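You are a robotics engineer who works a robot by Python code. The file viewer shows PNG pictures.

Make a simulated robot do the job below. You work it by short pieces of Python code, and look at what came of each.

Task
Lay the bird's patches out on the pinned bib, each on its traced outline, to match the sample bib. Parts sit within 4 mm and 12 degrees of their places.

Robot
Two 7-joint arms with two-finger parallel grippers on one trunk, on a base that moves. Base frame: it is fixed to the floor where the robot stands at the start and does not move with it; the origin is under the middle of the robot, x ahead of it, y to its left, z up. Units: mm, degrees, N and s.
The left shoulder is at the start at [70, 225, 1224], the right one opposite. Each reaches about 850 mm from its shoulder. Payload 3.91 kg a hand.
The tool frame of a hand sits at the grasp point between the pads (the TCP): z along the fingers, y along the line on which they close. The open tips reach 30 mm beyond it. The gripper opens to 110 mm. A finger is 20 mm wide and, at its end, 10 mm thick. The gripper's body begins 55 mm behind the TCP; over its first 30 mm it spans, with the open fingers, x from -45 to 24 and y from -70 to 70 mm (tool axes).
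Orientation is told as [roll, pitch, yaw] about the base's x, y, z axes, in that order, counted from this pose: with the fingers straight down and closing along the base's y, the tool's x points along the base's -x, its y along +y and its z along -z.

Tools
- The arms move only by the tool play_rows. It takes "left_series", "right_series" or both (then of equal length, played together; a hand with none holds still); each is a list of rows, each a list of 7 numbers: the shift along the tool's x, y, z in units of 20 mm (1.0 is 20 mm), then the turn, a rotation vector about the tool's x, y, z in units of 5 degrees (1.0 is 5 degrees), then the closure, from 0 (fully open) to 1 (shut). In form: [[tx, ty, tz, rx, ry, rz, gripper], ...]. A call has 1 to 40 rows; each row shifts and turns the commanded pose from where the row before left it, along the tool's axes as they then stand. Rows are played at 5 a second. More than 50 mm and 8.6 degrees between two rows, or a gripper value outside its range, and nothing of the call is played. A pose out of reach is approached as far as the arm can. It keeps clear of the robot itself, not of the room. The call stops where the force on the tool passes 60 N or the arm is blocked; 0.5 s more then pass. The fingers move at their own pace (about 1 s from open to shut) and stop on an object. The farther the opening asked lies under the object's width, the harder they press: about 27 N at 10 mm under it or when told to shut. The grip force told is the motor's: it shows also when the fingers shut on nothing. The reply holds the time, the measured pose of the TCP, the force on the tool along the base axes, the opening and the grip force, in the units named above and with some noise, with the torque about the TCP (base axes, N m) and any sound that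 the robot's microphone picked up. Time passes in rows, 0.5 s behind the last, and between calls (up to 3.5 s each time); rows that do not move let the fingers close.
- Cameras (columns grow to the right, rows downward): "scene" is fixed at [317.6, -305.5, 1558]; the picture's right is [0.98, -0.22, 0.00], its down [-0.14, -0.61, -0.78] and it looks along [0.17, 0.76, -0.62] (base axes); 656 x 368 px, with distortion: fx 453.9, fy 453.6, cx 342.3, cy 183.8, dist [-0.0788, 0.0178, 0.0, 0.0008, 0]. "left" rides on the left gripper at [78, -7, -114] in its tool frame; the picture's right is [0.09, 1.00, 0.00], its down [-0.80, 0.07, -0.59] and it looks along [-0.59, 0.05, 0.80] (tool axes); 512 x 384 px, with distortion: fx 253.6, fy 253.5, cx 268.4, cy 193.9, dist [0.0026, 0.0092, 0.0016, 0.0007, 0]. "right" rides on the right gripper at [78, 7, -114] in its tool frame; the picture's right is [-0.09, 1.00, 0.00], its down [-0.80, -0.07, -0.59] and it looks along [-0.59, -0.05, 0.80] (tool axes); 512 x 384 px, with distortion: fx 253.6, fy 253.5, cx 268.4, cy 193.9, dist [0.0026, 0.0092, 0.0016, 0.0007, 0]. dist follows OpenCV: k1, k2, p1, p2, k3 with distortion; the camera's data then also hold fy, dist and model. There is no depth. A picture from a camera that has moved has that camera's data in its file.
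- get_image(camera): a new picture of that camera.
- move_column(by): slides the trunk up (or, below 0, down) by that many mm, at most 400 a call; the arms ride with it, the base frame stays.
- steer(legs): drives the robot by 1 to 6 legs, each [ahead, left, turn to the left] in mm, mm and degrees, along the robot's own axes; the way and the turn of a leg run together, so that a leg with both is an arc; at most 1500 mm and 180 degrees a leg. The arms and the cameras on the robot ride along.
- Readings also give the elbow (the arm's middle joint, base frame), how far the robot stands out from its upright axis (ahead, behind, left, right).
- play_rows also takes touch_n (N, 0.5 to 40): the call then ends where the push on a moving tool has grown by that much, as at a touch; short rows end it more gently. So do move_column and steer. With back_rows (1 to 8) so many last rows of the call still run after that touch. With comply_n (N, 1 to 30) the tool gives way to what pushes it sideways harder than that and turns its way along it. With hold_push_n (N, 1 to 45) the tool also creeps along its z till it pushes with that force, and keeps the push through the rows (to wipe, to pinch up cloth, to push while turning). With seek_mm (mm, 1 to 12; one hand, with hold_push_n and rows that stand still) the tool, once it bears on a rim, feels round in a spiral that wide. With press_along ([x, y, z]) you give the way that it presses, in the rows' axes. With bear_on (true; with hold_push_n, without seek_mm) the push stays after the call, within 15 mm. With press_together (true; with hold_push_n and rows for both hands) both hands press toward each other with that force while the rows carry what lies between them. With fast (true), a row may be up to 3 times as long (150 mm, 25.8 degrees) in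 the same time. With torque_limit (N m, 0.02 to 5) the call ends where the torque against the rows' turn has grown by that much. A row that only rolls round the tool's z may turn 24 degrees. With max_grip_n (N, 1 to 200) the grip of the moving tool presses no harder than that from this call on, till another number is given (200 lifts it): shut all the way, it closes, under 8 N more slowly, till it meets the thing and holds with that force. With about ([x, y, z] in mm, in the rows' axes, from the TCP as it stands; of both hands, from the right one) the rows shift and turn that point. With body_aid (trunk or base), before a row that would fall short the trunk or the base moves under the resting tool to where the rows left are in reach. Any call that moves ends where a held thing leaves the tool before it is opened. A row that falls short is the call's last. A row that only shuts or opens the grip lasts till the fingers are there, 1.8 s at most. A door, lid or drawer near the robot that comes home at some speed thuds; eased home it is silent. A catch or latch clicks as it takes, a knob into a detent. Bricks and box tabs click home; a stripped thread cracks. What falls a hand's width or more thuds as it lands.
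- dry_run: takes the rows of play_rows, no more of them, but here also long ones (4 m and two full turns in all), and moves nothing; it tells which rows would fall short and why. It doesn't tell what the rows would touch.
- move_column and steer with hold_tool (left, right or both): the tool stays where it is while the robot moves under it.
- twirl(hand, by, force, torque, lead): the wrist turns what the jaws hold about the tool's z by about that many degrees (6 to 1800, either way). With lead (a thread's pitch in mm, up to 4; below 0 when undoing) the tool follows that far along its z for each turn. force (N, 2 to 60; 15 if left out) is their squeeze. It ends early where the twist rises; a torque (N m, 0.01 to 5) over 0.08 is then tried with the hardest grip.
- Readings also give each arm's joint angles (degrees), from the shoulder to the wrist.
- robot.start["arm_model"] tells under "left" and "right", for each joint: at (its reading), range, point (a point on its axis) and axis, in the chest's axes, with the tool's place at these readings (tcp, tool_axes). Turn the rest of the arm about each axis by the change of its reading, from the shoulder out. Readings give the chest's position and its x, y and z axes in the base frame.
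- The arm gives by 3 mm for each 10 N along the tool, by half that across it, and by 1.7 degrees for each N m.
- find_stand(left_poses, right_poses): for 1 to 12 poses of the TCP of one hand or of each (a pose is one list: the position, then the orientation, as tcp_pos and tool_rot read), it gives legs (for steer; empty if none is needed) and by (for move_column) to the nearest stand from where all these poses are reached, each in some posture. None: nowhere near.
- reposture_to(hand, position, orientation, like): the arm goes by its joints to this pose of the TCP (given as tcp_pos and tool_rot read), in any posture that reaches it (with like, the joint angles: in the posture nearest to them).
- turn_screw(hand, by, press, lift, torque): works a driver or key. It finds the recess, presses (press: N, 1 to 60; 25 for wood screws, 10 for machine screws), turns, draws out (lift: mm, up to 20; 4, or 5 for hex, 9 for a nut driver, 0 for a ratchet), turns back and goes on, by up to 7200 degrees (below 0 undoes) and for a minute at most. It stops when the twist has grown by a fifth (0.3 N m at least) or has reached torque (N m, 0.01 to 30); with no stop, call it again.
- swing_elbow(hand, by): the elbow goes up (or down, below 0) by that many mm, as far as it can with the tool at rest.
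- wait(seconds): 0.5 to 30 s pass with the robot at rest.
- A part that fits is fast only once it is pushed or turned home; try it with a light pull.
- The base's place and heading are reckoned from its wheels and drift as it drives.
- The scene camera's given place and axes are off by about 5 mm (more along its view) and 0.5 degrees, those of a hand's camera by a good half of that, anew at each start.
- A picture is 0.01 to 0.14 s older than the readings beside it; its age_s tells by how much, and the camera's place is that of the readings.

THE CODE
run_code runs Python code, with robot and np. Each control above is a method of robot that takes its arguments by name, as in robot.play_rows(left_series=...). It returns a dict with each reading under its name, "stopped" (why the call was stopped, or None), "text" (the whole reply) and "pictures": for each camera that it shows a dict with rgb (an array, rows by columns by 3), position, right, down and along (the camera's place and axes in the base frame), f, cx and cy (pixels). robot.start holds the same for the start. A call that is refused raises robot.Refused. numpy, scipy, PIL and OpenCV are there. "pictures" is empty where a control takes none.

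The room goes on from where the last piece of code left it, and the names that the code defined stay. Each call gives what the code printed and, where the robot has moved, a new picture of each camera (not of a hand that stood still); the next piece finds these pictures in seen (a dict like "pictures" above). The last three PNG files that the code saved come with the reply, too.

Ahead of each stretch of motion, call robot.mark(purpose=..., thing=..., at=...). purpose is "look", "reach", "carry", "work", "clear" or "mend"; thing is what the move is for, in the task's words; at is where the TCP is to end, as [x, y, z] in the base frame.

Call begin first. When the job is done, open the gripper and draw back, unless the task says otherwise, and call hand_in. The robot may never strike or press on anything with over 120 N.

Request:
begin()

```text
The code runs in /workdir/runs/start0.
t: 0.0
left_tcp_pos: [343.8, 380.8, 1109.8]
left_tool_rot: [-0.1, 0.0, 0.0]
left_contact_force: [-0.4, -0.1, -0.7]
left_moment: [0.01, 0.0, 0.01]
left_grip_width: 109.9
left_finger_force: 0.0
left_joint angles: [9.9, 127.8, 0.6, 125.5, -75.1, 36.6, 127.3]
left_elbow: [57.3, 463.4, 1406.3]
right_tcp_pos: [306.5, 8.3, 1196.9]
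right_tool_rot: [-0.1, 0.0, 0.1]
right_contact_force: [-0.4, -0.7, -0.1]
right_moment: [-0.02, 0.01, 0.02]
right_grip_width: 110.2
right_finger_force: 0.1
right_joint angles: [159.8, 15.3, -109.2, 117.4, -52.8, 59.1, -159.0]
right_elbow: [177.7, -287.3, 1496.6]
trunk travel left (down, up): [-719.0, 221.0]
robot x, y, heading: [1.3, 1.2, -0.1]
stands out: [396.0, 265.0, 545.0, 351.0]
chest position: [3.7, 2.5, 1223.1]
chest axes: [[1.0, 0.0, -0.0024], [0.0, 1.0, -0.0016], [0.0024, 0.0016, 1.0]]
at 0 s; pictures: scene, right, left
```

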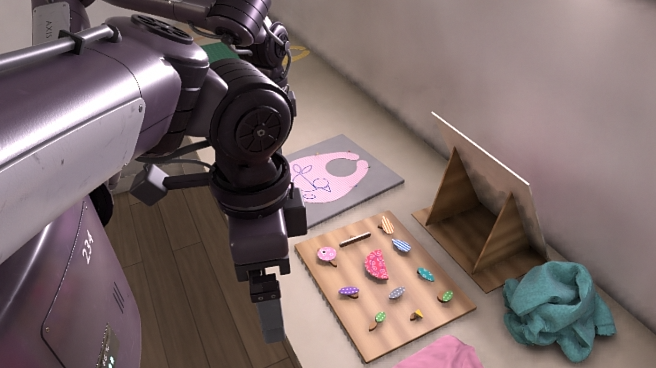

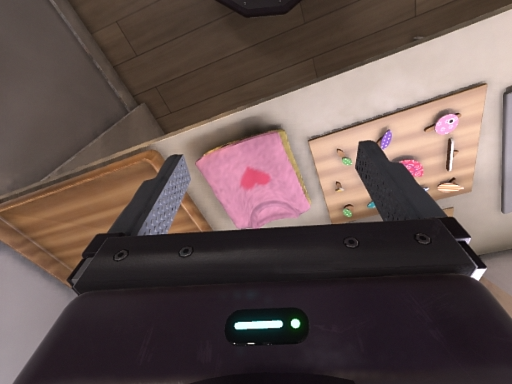

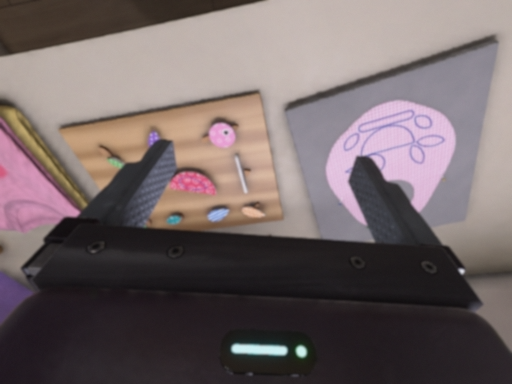

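```python
import cv2, pickle
from PIL import Image
S=robot.start
print(S.keys())
for k,p in S['pictures'].items():
    print(k,{a:b for a,b in p.items() if a!='rgb'})
print(S['arm_model'])
def up(img,name,box=None,s=3):
    if box: img=img[box[1]:box[3],box[0]:box[2]]
    Image.fromarray(cv2.resize(img,None,fx=s,fy=s,interpolation=cv2.INTER_CUBIC)).save(name)
up(S['pictures']['scene']['rgb'],'a.png',(270,90,620,368),4)
up(S['pictures']['left']['rgb'],'b.png',(40,20,512,260),3)
up(S['pictures']['right']['rgb'],'c.png',(290,60,512,240),5)
```

```text
dict_keys(['stopped', 'text', 't', 'left_tcp_pos', 'left_tool_rot', 'left_contact_force', 'left_moment', 'left_grip_width', 'left_finger_force', 'left_joint angles', 'left_elbow', 'right_tcp_pos', 'right_tool_rot', 'right_contact_force', 'right_moment', 'right_grip_width', 'right_finger_force', 'right_joint angles', 'right_elbow', 'trunk travel left (down, up)', 'robot x, y, heading', 'stands out', 'chest position', 'chest axes', 'pictures', 'arm_model'])
scene {'position': array([ 317.6, -305.5, 1558. ]), 'right': array([ 0.9755, -0.2199,  0.    ]), 'down': array([-0.1367, -0.6062, -0.7835]), 'along': array([ 0.1723,  0.7643, -0.6214]), 'f': 453.9, 'cx': 342.3, 'cy': 183.8, 'fy': 453.6, 'dist': array([-0.0788,  0.0178,  0.    ,  0.0008,  0.    ]), 'model': 'radial', 'age_s': 0.056}
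right {'position': array([ 228.8,   14.7, 1311.8]), 'right': array([ 0.086 ,  0.9963, -0.0015]), 'down': array([ 0.8014, -0.0684,  0.5941]), 'along': array([ 0.5919, -0.0522, -0.8043]), 'f': 253.6, 'cx': 268.4, 'cy': 193.9, 'fy': 253.5, 'dist': array([0.0026, 0.0092, 0.0016, 0.0007, 0.    ]), 'model': 'radial', 'age_s': 0.029}
left {'position': array([ 264.9,  374.9, 1224.3]), 'right': array([-0.0898,  0.996 , -0.0015]), 'down': array([0.8009, 0.0731, 0.5942]), 'along': array([ 0.5919,  0.0522, -0.8043]), 'f': 253.6, 'cx': 268.4, 'cy': 193.9, 'fy': 253.5, 'dist': array([0.0026, 0.0092, 0.0016, 0.0007, 0.    ]), 'model': 'radial', 'age_s': 0.03}
{'left': {'at': [9.92, 127.83, 0.56, 125.49, -75.13, 36.56, 127.29], 'range': [[-66.0, 170.0], [-23.0, 147.0], [-147.0, 147.0], [2.0, 144.0], [-84.0, 84.0], [-115.0, 115.0], [-172.0, 172.0]], 'point': [[67.0, 153.1, 0.6], [67.0, 223.1, 0.7], [57.4, 294.1, 55.2], [54.5, 459.6, 185.9], [310.1, 340.4, 140.0], [337.4, 376.0, 79.9], [337.6, 376.1, 24.9]], 'axis': [[0.0, -1.0, -0.0016], [0.9846, -0.0003, 0.1746], [0.1071, -0.7889, -0.6051], [0.1475, 0.6145, -0.775], [-0.4837, -0.6387, -0.5985], [-0.796, 0.6053, -0.0026], [-0.0042, -0.0012, 1.0]], 'slides': [False, False, False, False, False, False, False], 'tcp': [338.2, 376.3, -110.1], 'tool_axes': [[-1.0, -0.0006, -0.0042], [-0.0006, 1.0, 0.0012], [0.0042, 0.0012, -1.0]]}, 'right': {'at': [159.77, 15.27, -109.25, 117.37, -52.84, 59.06, -158.98], 'range': [[-66.0, 170.0], [-23.0, 147.0], [-147.0, 147.0], [2.0, 144.0], [-84.0, 84.0], [-115.0, 115.0], [-172.0, 172.0]], 'point': [[67.0, -156.9, 0.1], [67.0, -226.9, 0.0], [96.8, -250.8, 81.5], [174.3, -288.2, 274.1], [240.4, -19.4, 203.5], [300.6, 3.8, 165.2], [300.9, 3.9, 110.2]], 'axis': [[0.0, -1.0, -0.0016], [0.9392, 0.0005, -0.3435],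 [0.3314, -0.2649, 0.9056], [-0.8568, 0.3174, 0.4064], [0.4759, 0.1833, 0.8602], [-0.3593, 0.9332, -0.0001], [0.0046, 0.0016, -1.0]], 'slides': [False, False, False, False, False, False, False], 'tcp': [301.5, 4.1, -24.7], 'tool_axes': [[-1.0, -0.0007, -0.0046], [-0.0007, 1.0, 0.0016], [0.0046, 0.0016, -1.0]]}}
at 0 s; pictures: a.png, b.png, c.png
```

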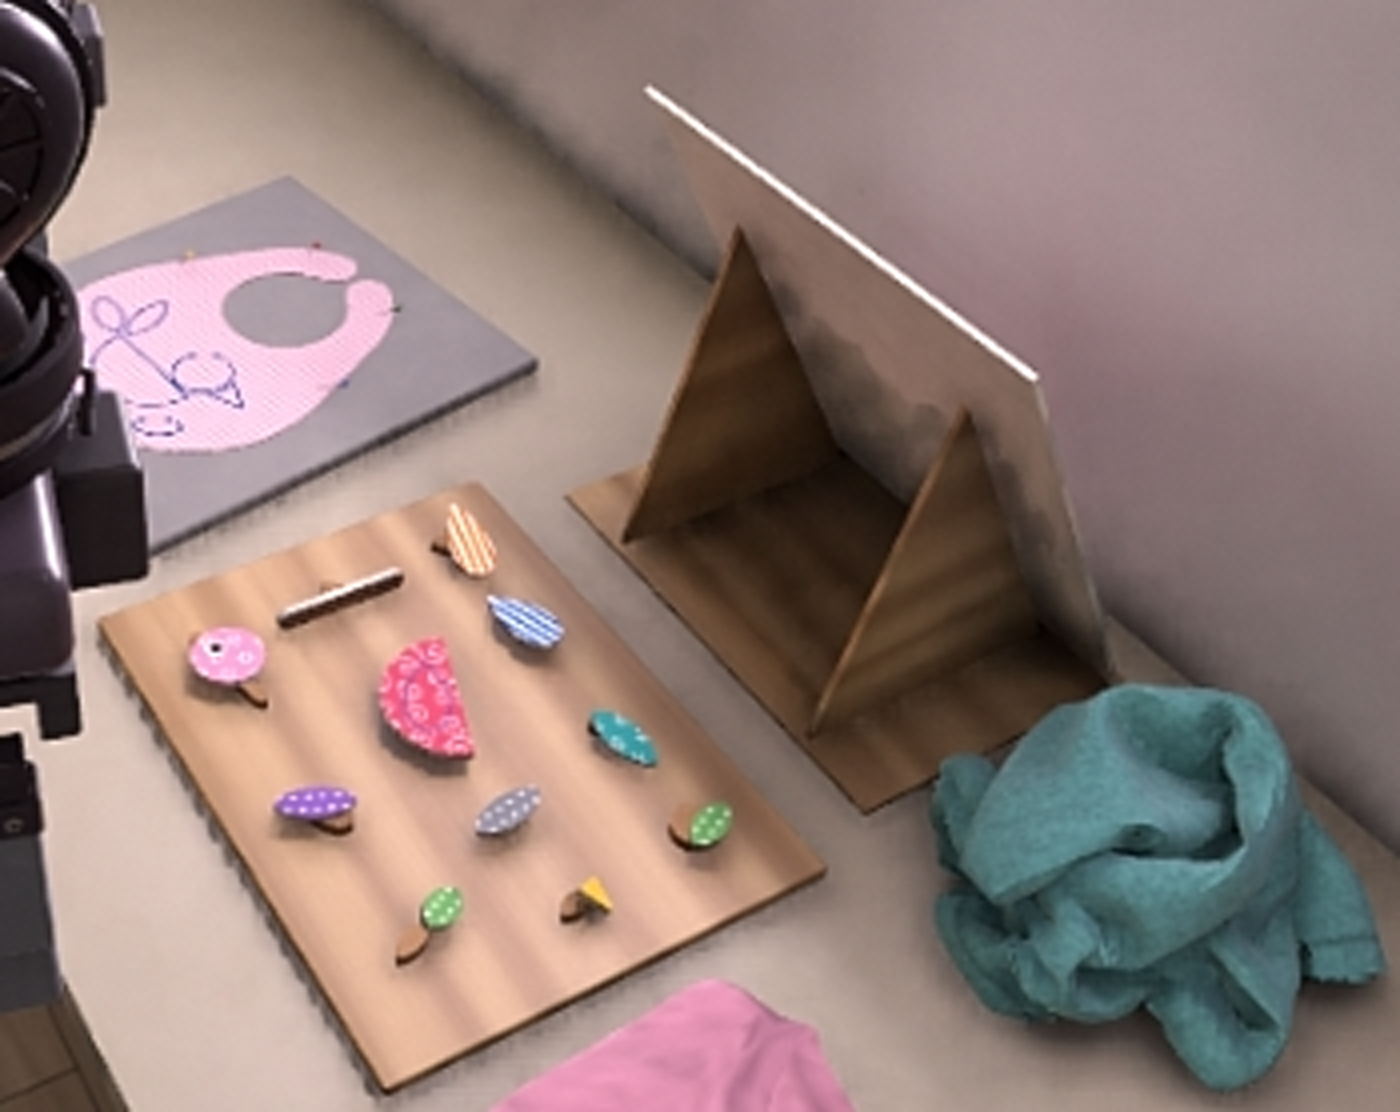

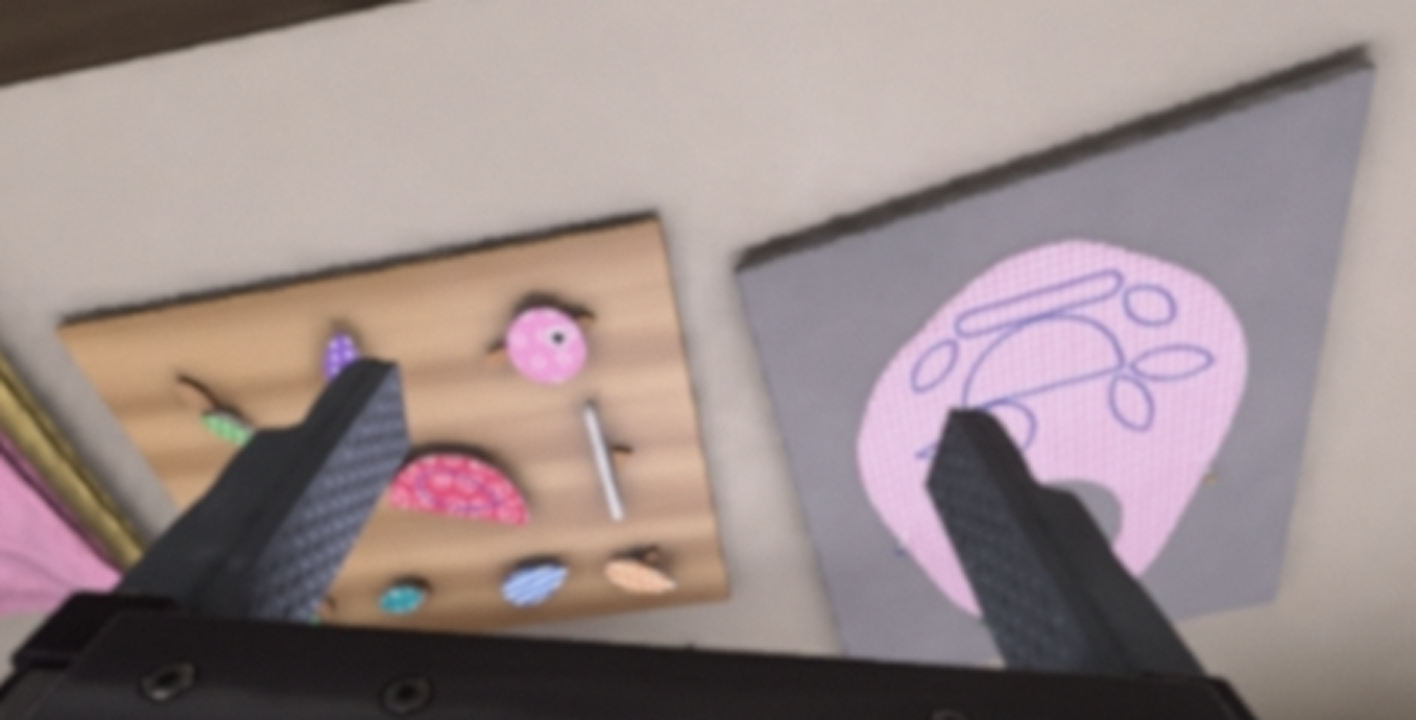

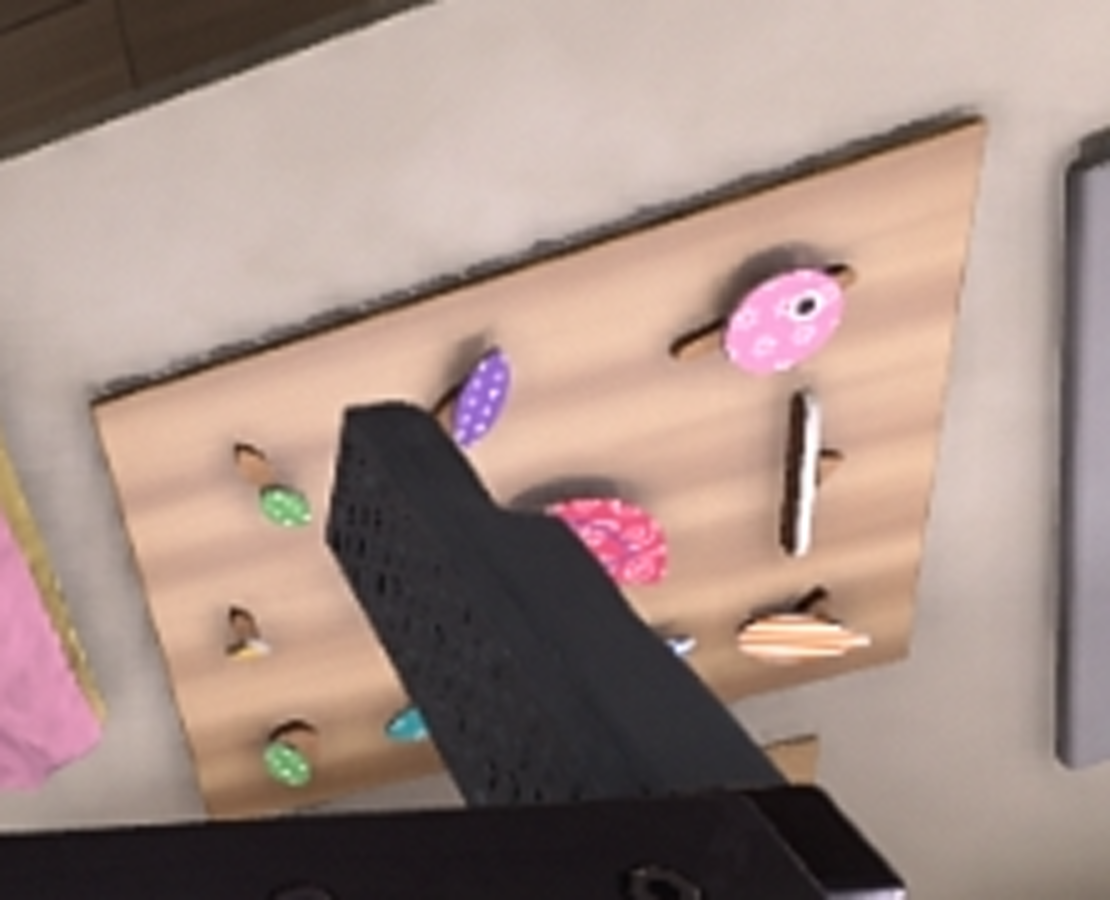

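```python
def Kd(p): return np.array([[p['f'],0,p['cx']],[0,p['fy'],p['cy']],[0,0,1]]),np.array(p['dist'],float)
def Rc(p): return np.array([p['right'],p['down'],p['along']],float)
def ray(p,uv):
    K,d=Kd(p); n=cv2.undistortPoints(np.array(uv,float).reshape(-1,1,2),K,d).reshape(-1,2)
    r=np.c_[n,np.ones(len(n))]@Rc(p); return r/np.linalg.norm(r,axis=1)[:,None]
def onz(p,uv,z):
    r=ray(p,uv); o=np.array(p['position']); return o+r*((z-o[2])/r[:,2])[:,None]
def proj(p,X):
    K,d=Kd(p); Xc=(np.array(X,float).reshape(-1,3)-p['position'])@Rc(p).T
    return cv2.projectPoints(Xc,np.zeros(3),np.zeros(3),K,d)[0].reshape(-1,2)
def tri(*obs):
    A=np.zeros((3,3));b=np.zeros(3);L=[]
    for p,uv in obs:
        r=ray(p,uv)[0];M=np.eye(3)-np.outer(r,r);A+=M;b+=M@p['position'];L.append((M,p['position']))
    X=np.linalg.solve(A,b); return X.round(1),[round(float(np.linalg.norm(M@(X-o))),1) for M,o in L]
P0=S['pictures'];sc,le,ri=P0['scene'],P0['left'],P0['right']
A=lambda x,y:(270+(x+.5)/4-.5,90+(y+.5)/4-.5)
B=lambda x,y:(40+(x+.5)/3-.5,20+(y+.5)/3-.5)
C=lambda x,y:(290+(x+.5)/5-.5,60+(y+.5)/5-.5)
print('board NL',tri((sc,A(99,621)),(le,B(657,219)),(ri,C(986,121))))
print('board FL',tri((sc,A(478,481)),(le,B(730,596)),(ri,C(908,655))))
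print('board NR',tri((sc,A(386,1088)),(le,B(59,328)),(ri,C(93,406))))
print('eye',tri((sc,A(215,648)),(le,B(559,338)),(ri,C(806,305))))
print('orange tip',tri((sc,A(455,503)),(le,B(675,588)),(ri,C(870,641))))
print('green',tri((sc,A(442,907)),(le,B(227,429)),(ri,C(285,506))))
print('mat',tri((le,B(737,270)),(ri,C(1072,165))))
print('body corner',tri((sc,A(441,638)),(le,B(527,523)),(ri,C(662,583))))
```

```text
board NL (array([364.3, 369.5, 859.1]), [3.0, 2.9, 2.2])
board FL (array([594.1, 432.9, 856.2]), [4.2, 1.6, 2.9])
board NR (array([442.4,  74.8, 860.1]), [3.3, 1.7, 2.6])
eye (array([419.7, 325.2, 871. ]), [3.1, 1.2, 2.9])
orange tip (array([568.2, 394.8, 879. ]), [3.5, 0.2, 3.6])
green (array([487.6, 149.2, 870.1]), [3.6, 1.5, 2.6])
mat (array([385.4, 410.3, 848.3]), [0.6, 0.6])
body corner (array([534.6, 305.9, 871.7]), [3.0, 1.3, 2.8])
at 0 s; pictures: none, as the robot has not moved
```

```python
def ortho(p,z,x0,x1,y0,y1,s=2,grid=50,name=None):
    # picture: up = +x, left = +y
    H=int((x1-x0)*s);W=int((y1-y0)*s)
    xs=x1-(np.arange(H)+.5)/s; ys=y1-(np.arange(W)+.5)/s
    X=np.stack([np.repeat(xs,W),np.tile(ys,H),np.full(H*W,z)],1)
    Xc=(X-p['position'])@Rc(p).T
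    a=Xc[:,0]/Xc[:,2];b=Xc[:,1]/Xc[:,2];k1,k2,p1,p2,k3=p['dist'];r2=a*a+b*b
    f=1+k1*r2+k2*r2*r2
    u=p['f']*(a*f+2*p1*a*b+p2*(r2+2*a*a))+p['cx'];v=p['fy']*(b*f+p1*(r2+2*b*b)+2*p2*a*b)+p['cy']
    u[Xc[:,2]<1]=-99
    im=cv2.remap(p['rgb'],u.reshape(H,W).astype('f4'),v.reshape(H,W).astype('f4'),cv2.INTER_CUBIC)
    if grid:
        ov=im.copy()
        for x in range(int(np.ceil(x0/grid)*grid),int(x1)+1,grid):
            r=int((x1-x)*s);cv2.line(ov,(0,r),(W,r),(0,255,255),1)
        for y in range(int(np.ceil(y0/grid)*grid),int(y1)+1,grid):
            c=int((y1-y)*s);cv2.line(ov,(c,0),(c,H),(0,255,255),1)
        im=cv2.addWeighted(im,.72,ov,.28,0)
        for x in range(int(np.ceil(x0/grid)*grid),int(x1)+1,grid):
            cv2.putText(im,str(x),(2,int((x1-x)*s)-2),0,.45,(255,255,0),1)
        for y in range(int(np.ceil(y0/grid)*grid),int(y1)+1,grid):
            cv2.putText(im,str(y),(int((y1-y)*s)+2,12),0,.45,(255,255,0),1)
    if name: Image.fromarray(im).save(name)
    return im
ortho(sc,857,300,950,-50,800,1.6,name='a.png')
ortho(le,857,250,750,-50,800,1.6,name='b.png')
for n,uv in dict(b1=A(566,496),b2=A(866,811),t1=A(626,541),t2=A(811,738),b3=A(1110,672)).items(): print(n,onz(sc,uv,856))
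for uv in (A(648,90),A(1035,377)):
    print([onz(sc,uv,z).round() for z in (1050,1080,1110,1140)])
up(sc['rgb'],'c.png',None,2)
```

```text
b1 [[642.48499465 415.22120814 856.        ]]
b2 [[708.62768572 167.88075964 856.        ]]
t1 [[662.78966169 372.12236458 856.        ]]
t2 [[702.32109919 216.30279473 856.        ]]
b3 [[875.83165273 220.70353173 856.        ]]
[array([[ 713.,  530., 1050.]]), array([[ 690.,  480., 1080.]]), array([[ 666.,  431., 1110.]]), array([[ 643.,  382., 1140.]])]
[array([[ 789.,  245., 1050.]]), array([[ 761.,  212., 1080.]]), array([[ 734.,  180., 1110.]]), array([[ 706.,  147., 1140.]])]
at 0 s; pictures: a.png, b.png, c.png
```

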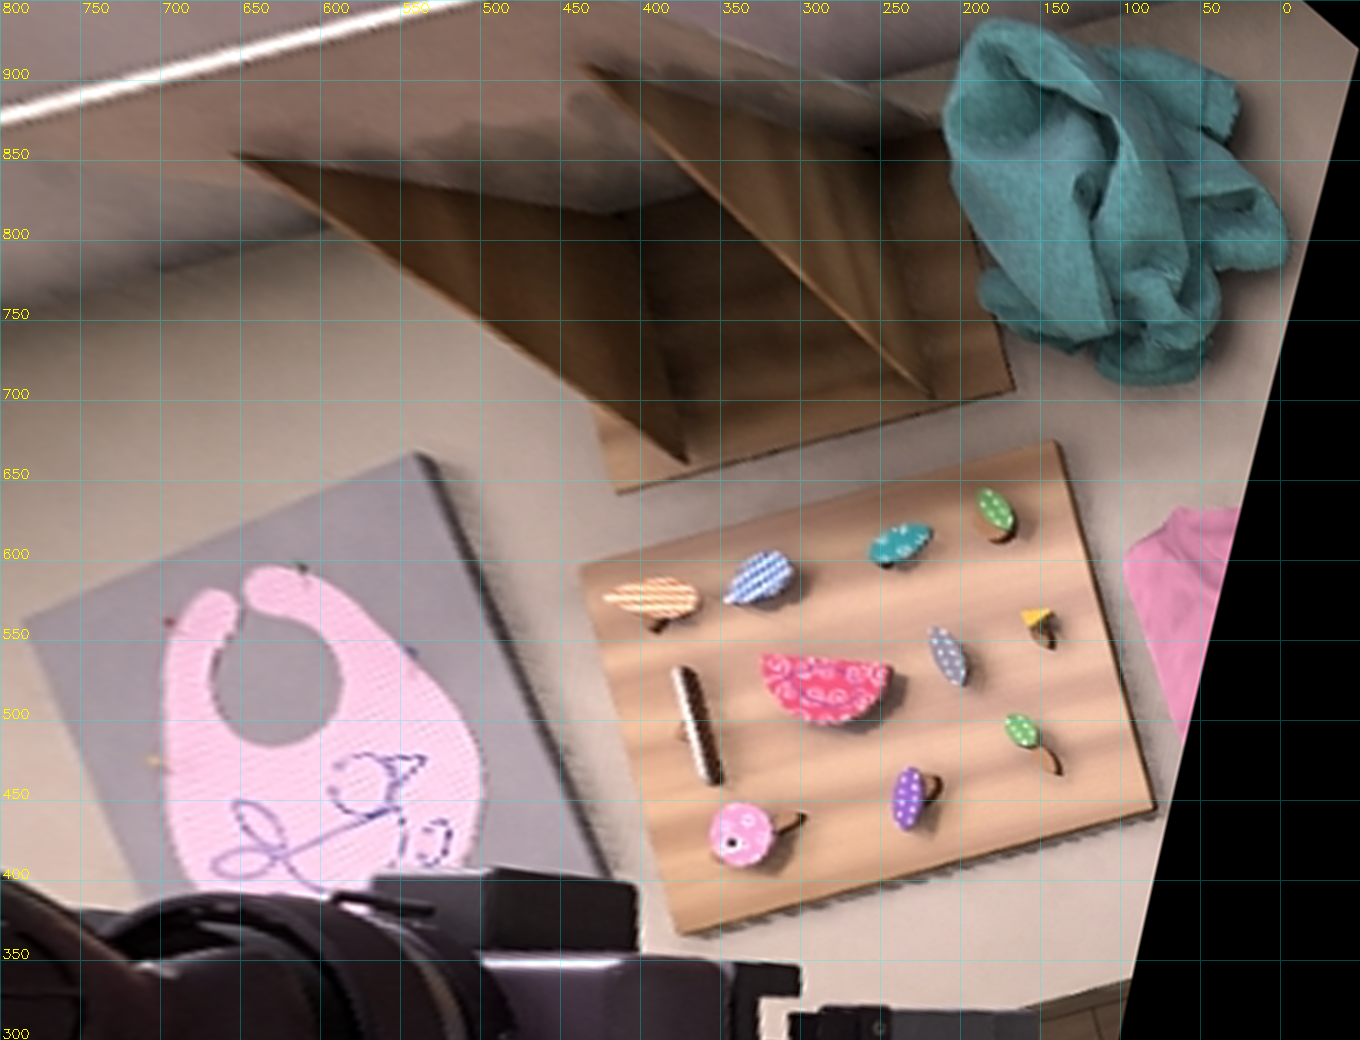

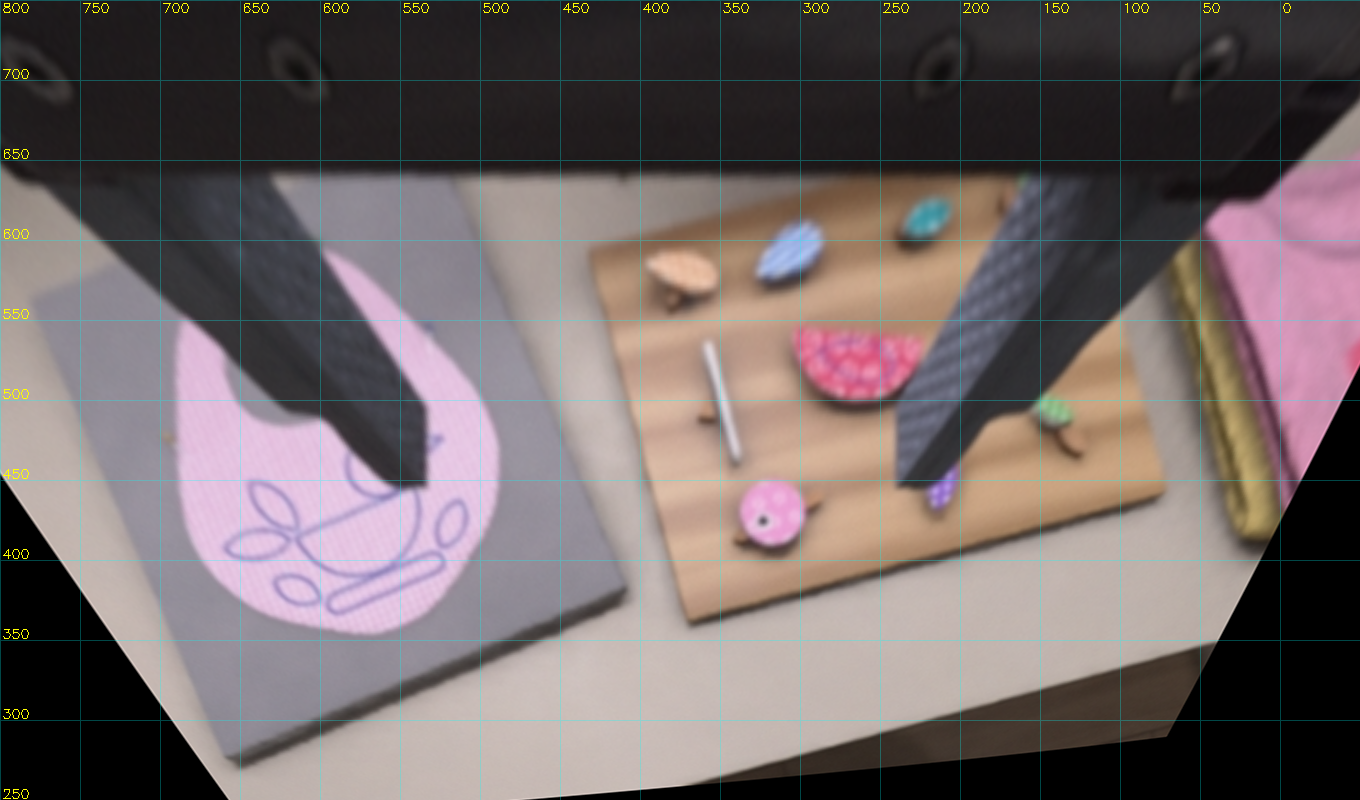

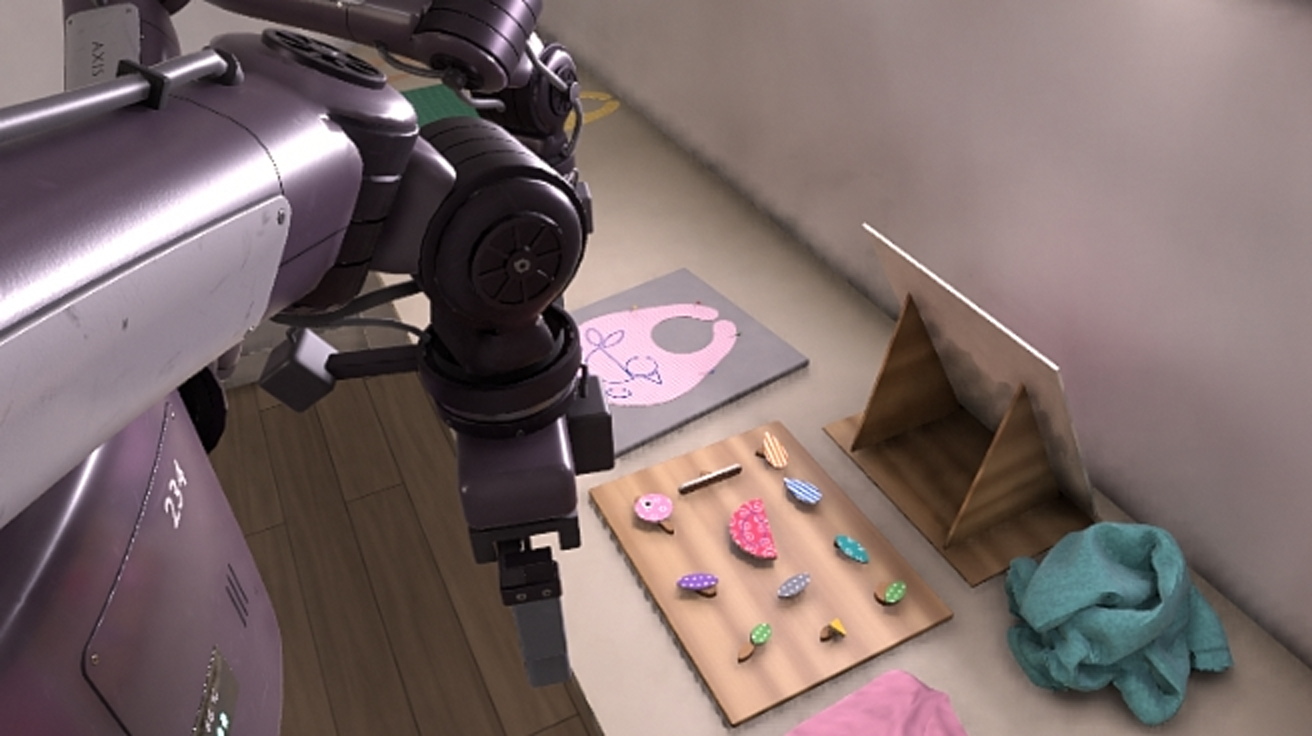

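```python
import time
def grab(cam,n=8):
    ps=[]
    for i in range(n):
        r=robot.get_image(camera=cam); ps.append(r['pictures'][cam] if 'pictures' in r else r)
    p=dict(ps[-1]); st=np.array([q['rgb'] for q in ps],'f4')
    p['avg']=st.mean(0); p['rgb']=np.clip(p['avg']+.5,0,255).astype('u1'); p['sd']=float(st.std(0).mean())
    for k in ('position','right','down','along'): p[k]=np.mean([q[k] for q in ps],0)
    p['psd']=np.std([q['position'] for q in ps],0); p['reply']={k:v for k,v in r.items() if k!='pictures'}
    return p
t=time.time()
L0=grab('left',12);print(time.time()-t,L0['sd'],L0['psd'],L0['position'],L0['reply'])
R0=grab('right',8);S0=grab('scene',8);print(R0['sd'],S0['sd'])
def deconv(img,sig=1.1,k=0.004):
    im=cv2.copyMakeBorder(img.astype('f4'),16,16,16,16,cv2.BORDER_REFLECT)
    fy=np.fft.fftfreq(im.shape[0])[:,None];fx=np.fft.fftfreq(im.shape[1])[None]
    H=np.exp(-2*np.pi**2*sig**2*(fx**2+fy**2));G=H*(1+k)/(H*H+k)
    o=np.stack([np.fft.ifft2(np.fft.fft2(im[...,c])*G).real for c in range(3)],-1)
    return np.clip(o[16:-16,16:-16],0,255).astype('u1')
up(deconv(L0['avg'],1.0),'a.png',(60,80,300,240),6)
up(S0['rgb'],'b.png',(305,205,465,340),9)
up(R0['rgb'],'c.png',(325,100,475,225),9)
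```

```text
5.041270017623901 5.933988094329834 [5.68434189e-14 5.68434189e-14 2.27373675e-13] [ 264.9  374.9 1224.3] {'stopped': None, 'text': 'taken', 'taken': ''}
3.3060226440429688 0.700035035610199
at 0 s; pictures: a.png, b.png, c.png
```

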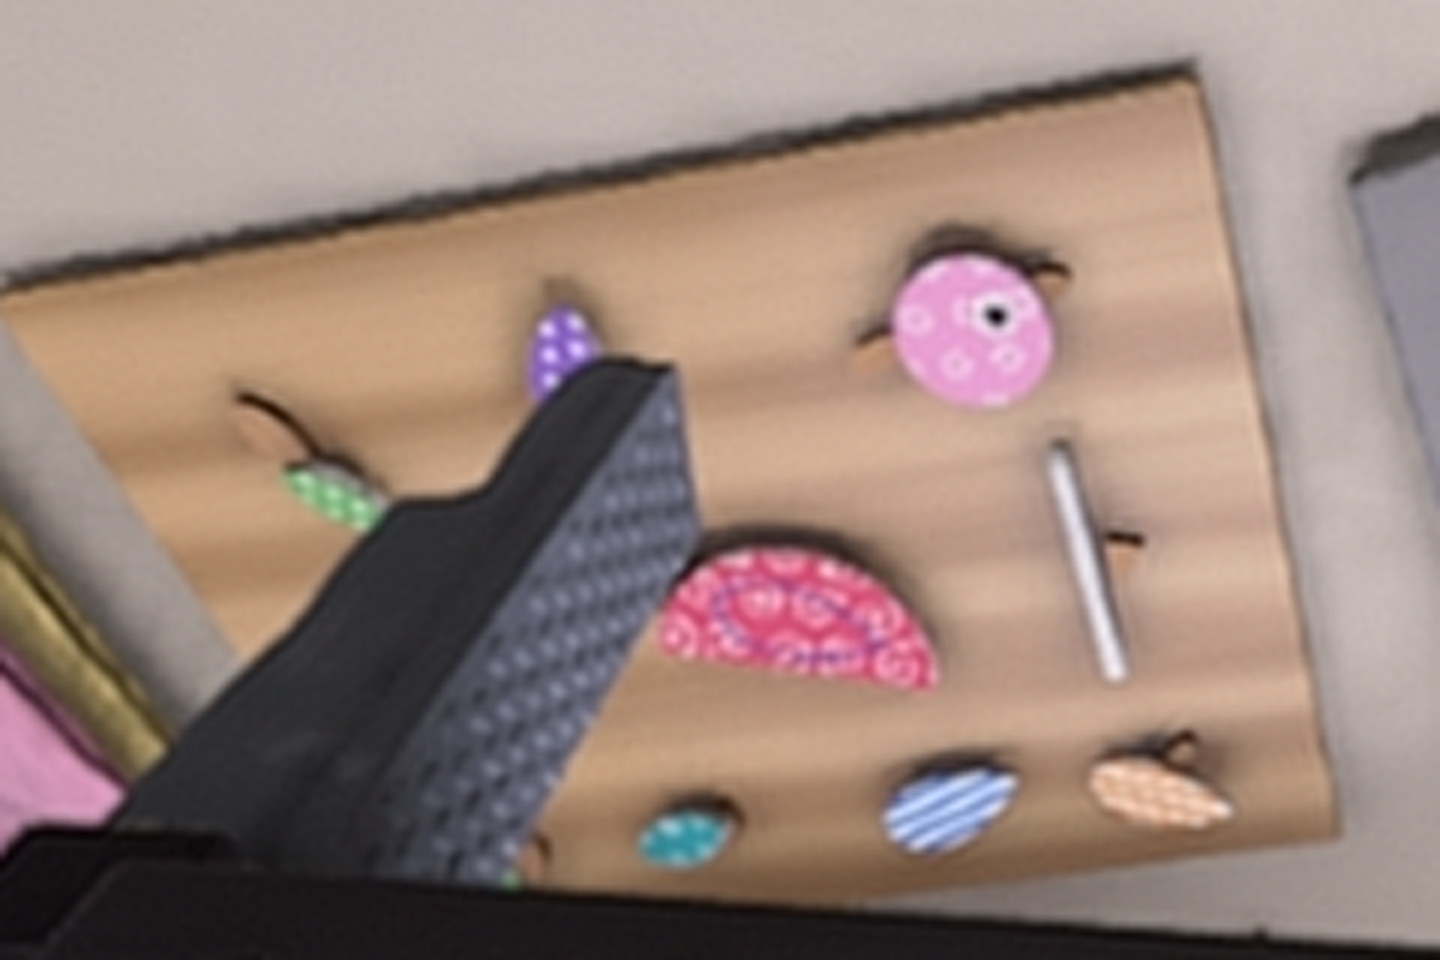

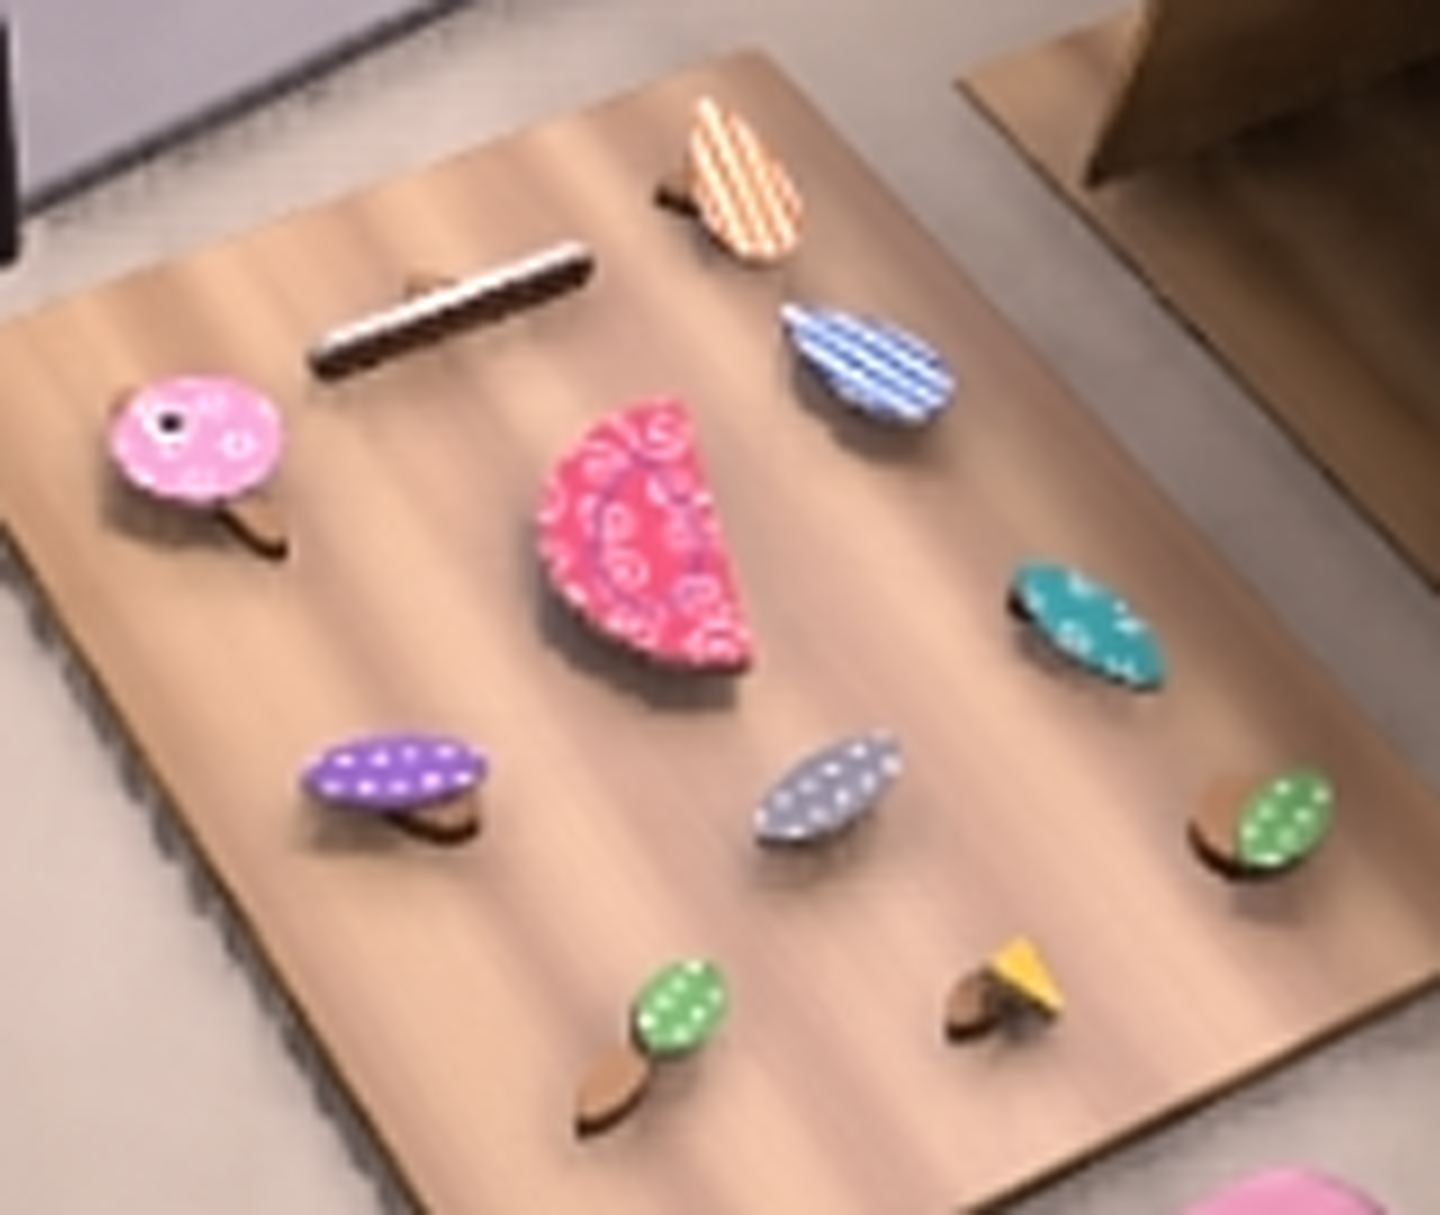

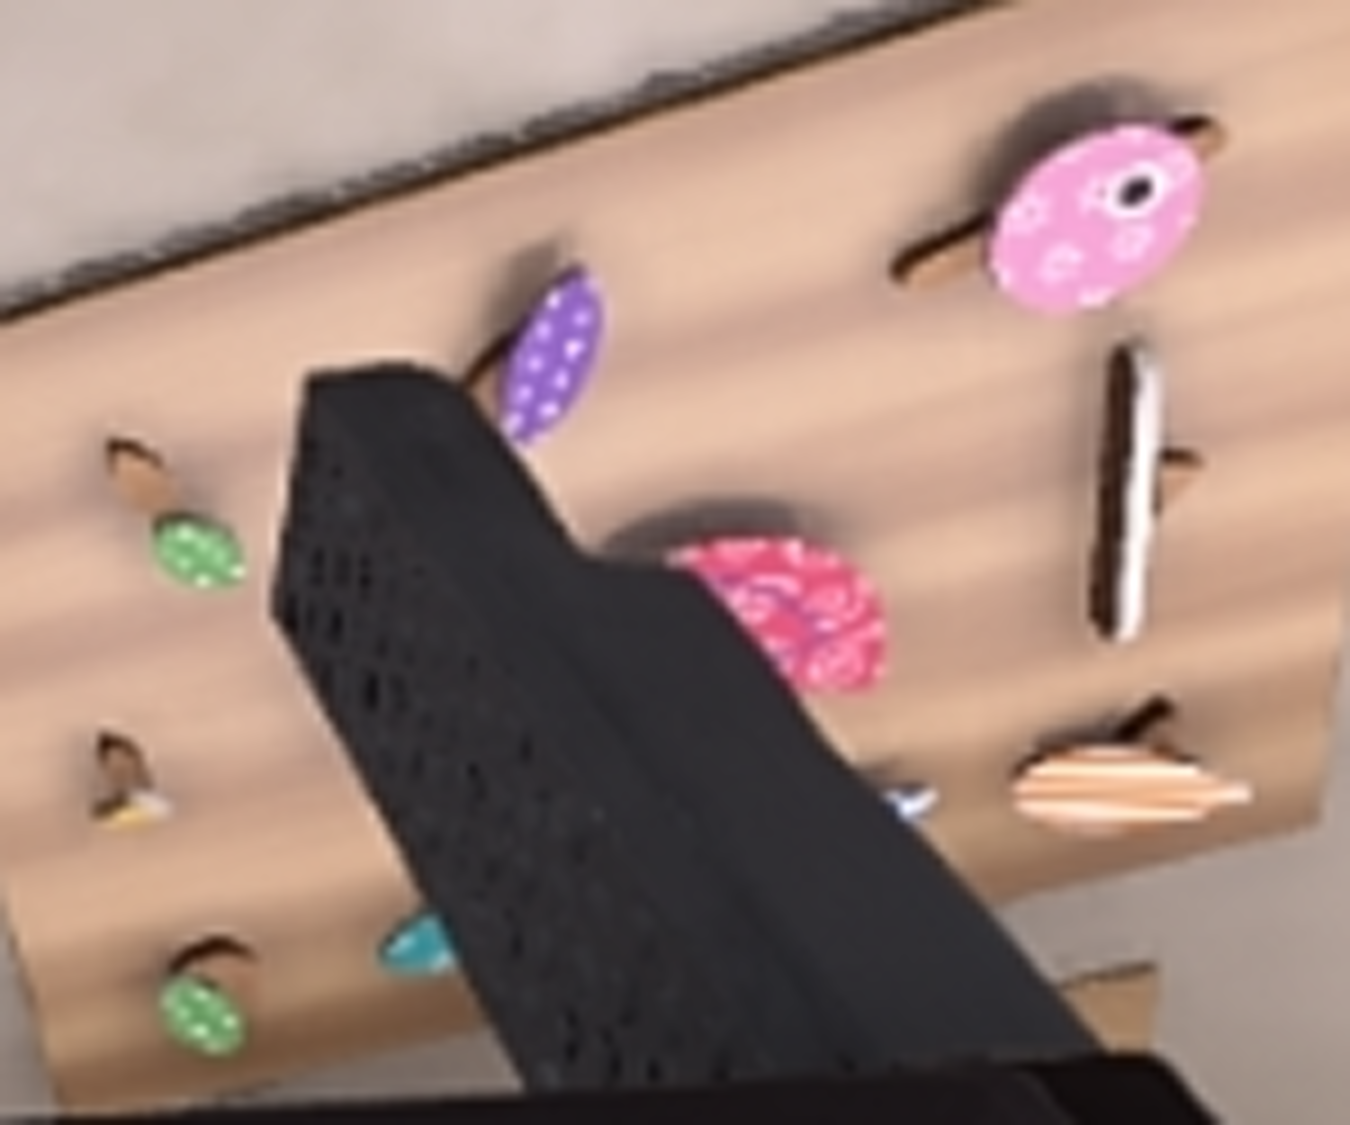

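```python
from scipy.spatial.transform import Rotation as Rot, Slerp
from scipy.optimize import least_squares
from scipy.interpolate import CubicSpline
RD=np.diag([-1.,1,-1])
def rpy2R(e): return Rot.from_euler('xyz',e,degrees=True).as_matrix()@RD
def R2rpy(R): return Rot.from_matrix(R@RD).as_euler('xyz',degrees=True)
def rv(v): return Rot.from_rotvec(np.radians(v)).as_matrix()
def Rz(a): return rv([0,0,a])
last=S
def pose(r=None,h='left'):
    r=r or last; return np.array(r[h+'_tcp_pos'],float),rpy2R(r[h+'_tool_rot'])
def path(way,g0,g1=None,v=38,w=7.5,start=None,blend=25,gspan=(0,1),ease=True):
    # way: [(pos,R)], corners rounded, eased at both ends; returns rows, poses
    p0,R0_=start or pose(); Ps=[p0]+[np.array(a,float) for a,b in way]; Rs=[R0_]+[b for a,b in way]
    T=[0]
    for i in range(1,len(Ps)):
        T.append(T[-1]+max(np.linalg.norm(Ps[i]-Ps[i-1])/v,np.degrees(Rot.from_matrix(Rs[i-1].T@Rs[i]).magnitude())/w,1e-3))
    T=np.array(T);Ps=np.array(Ps);sl=Slerp(T,Rot.from_matrix(Rs))
    lin=lambda t:np.array([np.interp(t,T,Ps[:,k]) for k in range(3)])
    def at(t):
        for i in range(1,len(T)-1):
            b=min(blend/v,(T[i]-T[i-1])/2,(T[i+1]-T[i])/2)
            if abs(t-T[i])<b:
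                s=(t-T[i]+b)/(2*b);return (1-s)**2*lin(T[i]-b)+2*s*(1-s)*Ps[i]+s*s*lin(T[i]+b)
        return lin(t)
    n=1
    while True:
        k=np.arange(n);wt=np.minimum(1,np.minimum((k+1)*.4,(n-k)*.3)) if ease else np.ones(n)
        if wt.sum()>=T[-1]-1e-9:break
        n+=1
    ts=np.minimum(np.cumsum(wt)/wt.sum()*T[-1],T[-1]);rows=[];poses=[];p,R=p0,R0_
    if g1 is None:g1=g0
    for i,t in enumerate(ts):
        q,Q=at(t),sl(t).as_matrix()
        f=np.clip(((i+1)/n-gspan[0])/(gspan[1]-gspan[0]),0,1)
        rows.append([float(x) for x in (*(R.T@(q-p)/20),*(np.degrees(Rot.from_matrix(R.T@Q).as_rotvec())/5),g0+(g1-g0)*f)]);p,R=q,Q;poses.append((q,Q))
    return rows,poses
G=lambda mm:float(np.clip(1-mm/110,0,1))
def show(r):
    print(r['stopped'],{k[5:]:np.round(r[k],2).tolist() for k in r if k.startswith('left_')},'t',r['t'])
    for l in r['text'].split('\n'):
        if not l.startswith(('left_','right_','t:','trunk','robot x','stands','chest')):print('  >',l)
LOG=[]
def play(rows,**k):
    global last
    last=robot.play_rows(left_series=rows,**k);LOG.append(last);show(last);return last
AM=S['arm_model']['left']
def fk(q,r=None):
    r=r or last
    R=np.eye(3);t=np.zeros(3);pts=[]
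    for i in range(7):
        a=np.array(AM['axis'][i]);c=np.array(AM['point'][i]);pts.append(R@c+t)
        Q=rv(a/np.linalg.norm(a)*(q[i]-AM['at'][i]));t=R@(c-Q@c)+t;R=R@Q
    Cx=np.array(r['chest axes']).T;cp=np.array(r['chest position'])
    return Cx@(R@np.array(AM['tcp'])+t)+cp,Cx@R@np.array(AM['tool_axes']).T,np.array(pts)@Cx.T+cp
U=np.array([np.cos(np.radians(15)),np.sin(np.radians(15)),0]);W=np.array([-U[1],U[0],0]);Z=np.array([0,0,1.])
uwz=lambda u,w,z:u*U+w*W+z*Z
for uv in [(310,50),(400,122),(440,152),(625,335),(650,357)]:
    X=onz(sc,uv,851)[0];print('wall',X.round(),round(X@U),round(X@W))
for pitch,u,z in [(20,820,1150),(25,825,1150),(15,815,1160)]:
    Rl=rv(-W*pitch)@Rz(-165)@RD
    way=[(uwz(600,210,1180),rv(-W*8)@Rz(-85)@RD),(uwz(760,130,1195),rv(-W*pitch*.85)@Rz(-145)@RD),(uwz(u,108,z),Rl)]
    rows,ps=path(way,0);print(len(rows),Rl[:,2].round(2),robot.dry_run(left_series=rows)['text'])
print(fk(S['left_joint angles']))
```

```text
wall [ 578. 1442.  851.] 931 1243
wall [751. 820. 851.] 938 598
wall [808. 643. 851.] 947 412
wall [916.  21. 851.] 890 -216
wall [929. -28. 851.] 891 -268
25 [ 0.33  0.09 -0.94] left hand would fall short: row 17, 18, 19, 20, 21, 22, 24 (row 17: joint 2, 5 at its end (1 is at the shoulder); short by 21.0 mm and 7.0 degrees; another posture of the arm reaches the last pose; with body_aid the robot looks for a place from which the rows are in reach)
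25 [ 0.41  0.11 -0.91] left hand would fall short: row 18, 19, 20, 21, 22, 23, 24 (row 18: joint 2, 5 at its end (1 is at the shoulder); short by 24.0 mm and 7.0 degrees; another posture of the arm reaches the last pose; with body_aid the robot looks for a place from which the rows are in reach)
25 [ 0.25  0.07 -0.97] left hand would fall short: row 16, 17, 18, 19, 20, 21, 22, 24 (row 16: joint 2, 5 at its end (1 is at the shoulder); short by 9.0 mm and 3.0 degrees; another posture of the arm reaches the last pose; with body_aid the robot looks for a place from which the rows are in reach)
(array([ 341.70797327,  378.22728994, 1111.54125497]), array([[-1.00001023e+00,  1.89156514e-04,  1.80654466e-03],
       [ 1.77342445e-04,  1.00000084e+00, -1.62801832e-03],
       [-1.80612333e-03, -1.62515680e-03, -1.00001074e+00]]), array([[  70.70144   ,  155.60096   , 1223.29424   ],
       [  70.70167581,  225.60112   , 1223.28224001],
       [  61.25786915,  296.71722713, 1277.6583076 ],
       [  58.72995575,  462.4853117 , 1408.02667171],
       [ 314.14695753,  343.02725011, 1361.77807721],
       [ 341.36266723,  378.46460981, 1301.54350443],
       [ 341.43105987,  378.40909857, 1246.54289163]]))
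at 0 s; pictures: scene
```

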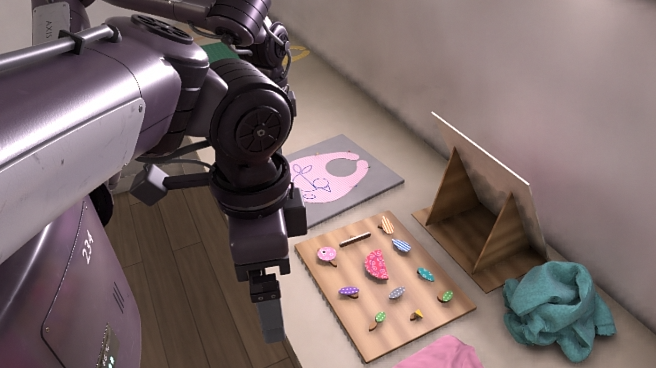

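```python
for uv in [(607,292),(655,336)]:
    X=onz(sc,uv,851)[0];print('wall',X.round(),round(X@U),round(X@W))
for pitch,u,w,z,yaw in [(30,830,108,1150,-165),(35,840,108,1150,-165),(30,830,150,1150,-165),(25,820,170,1150,-150),(30,830,200,1150,-140),(25,815,250,1150,-110)]:
    Rl=rv(-W*pitch)@Rz(yaw)@RD
    way=[(uwz(600,250,1170),rv(-W*pitch*.5)@Rz(yaw/2)@RD),(uwz(760,w+30,1180),rv(-W*pitch*.95)@Rz(yaw*.88)@RD),(uwz(u,w,z),Rl)]
    rows,ps=path(way,0);c=uwz(u,w,z)+Rl@[78,-7,-114]
    print((pitch,u,w,z,yaw),len(rows),'cam',round(c@U),round(c@W),round(c[2]),robot.dry_run(left_series=rows)['text'])
```

```text
wall [947. 114. 851.] 944 -135
wall [969.   5. 851.] 937 -246
(30, 830, 108, 1150, -165) 25 cam 841 115 1288 left hand would fall short: row 21, 22, 23, 24, 25 (row 21: joint 1, 2, 5 at its end (1 is at the shoulder); short by 5.0 mm and 1.0 degrees; another posture of the arm reaches the last pose; with body_aid the robot looks for a place from which the rows are in reach)
(35, 840, 108, 1150, -165) 25 cam 839 115 1288 left hand would fall short: row 22, 23, 24, 25 (row 22: joint 1, 2 at its end (1 is at the shoulder); short by 10.0 mm and 2.0 degrees; another posture of the arm reaches the last pose; with body_aid the robot looks for a place from which the rows are in reach)
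(30, 830, 150, 1150, -165) 25 cam 841 157 1288 left hand would fall short: row 22, 23, 24, 25 (row 22: joint 1, 2 at its end (1 is at the shoulder); short by 7.0 mm and 2.0 degrees; another posture of the arm reaches the last pose; with body_aid the robot looks for a place from which the rows are in reach)
(25, 820, 170, 1150, -150) 23 cam 838 197 1284 left hand would fall short: row 20, 21, 22 (row 20: joint 2, 5 at its end (1 is at the shoulder); short by 19.0 mm and 5.0 degrees; another posture of the arm reaches the last pose; with body_aid the robot looks for a place from which the rows are in reach)
(30, 830, 200, 1150, -140) 22 cam 832 239 1283 left hand would fall short: row 20, 21, 22 (row 20: joint 1, 2 at its end (1 is at the shoulder); short by 5.0 mm and 1.0 degrees; another posture of the arm reaches the last pose; with body_aid the robot looks for a place from which the rows are in reach)
(25, 815, 250, 1150, -110) 18 cam 802 318 1270 left hand would fall short: row 16, 17, 18 (row 16: joint 2 at its end (1 is at the shoulder); short by 7.0 mm and 1.0 degrees; another posture of the arm reaches the last pose; with body_aid the robot looks for a place from which the rows are in reach)
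at 0 s; pictures: scene
```

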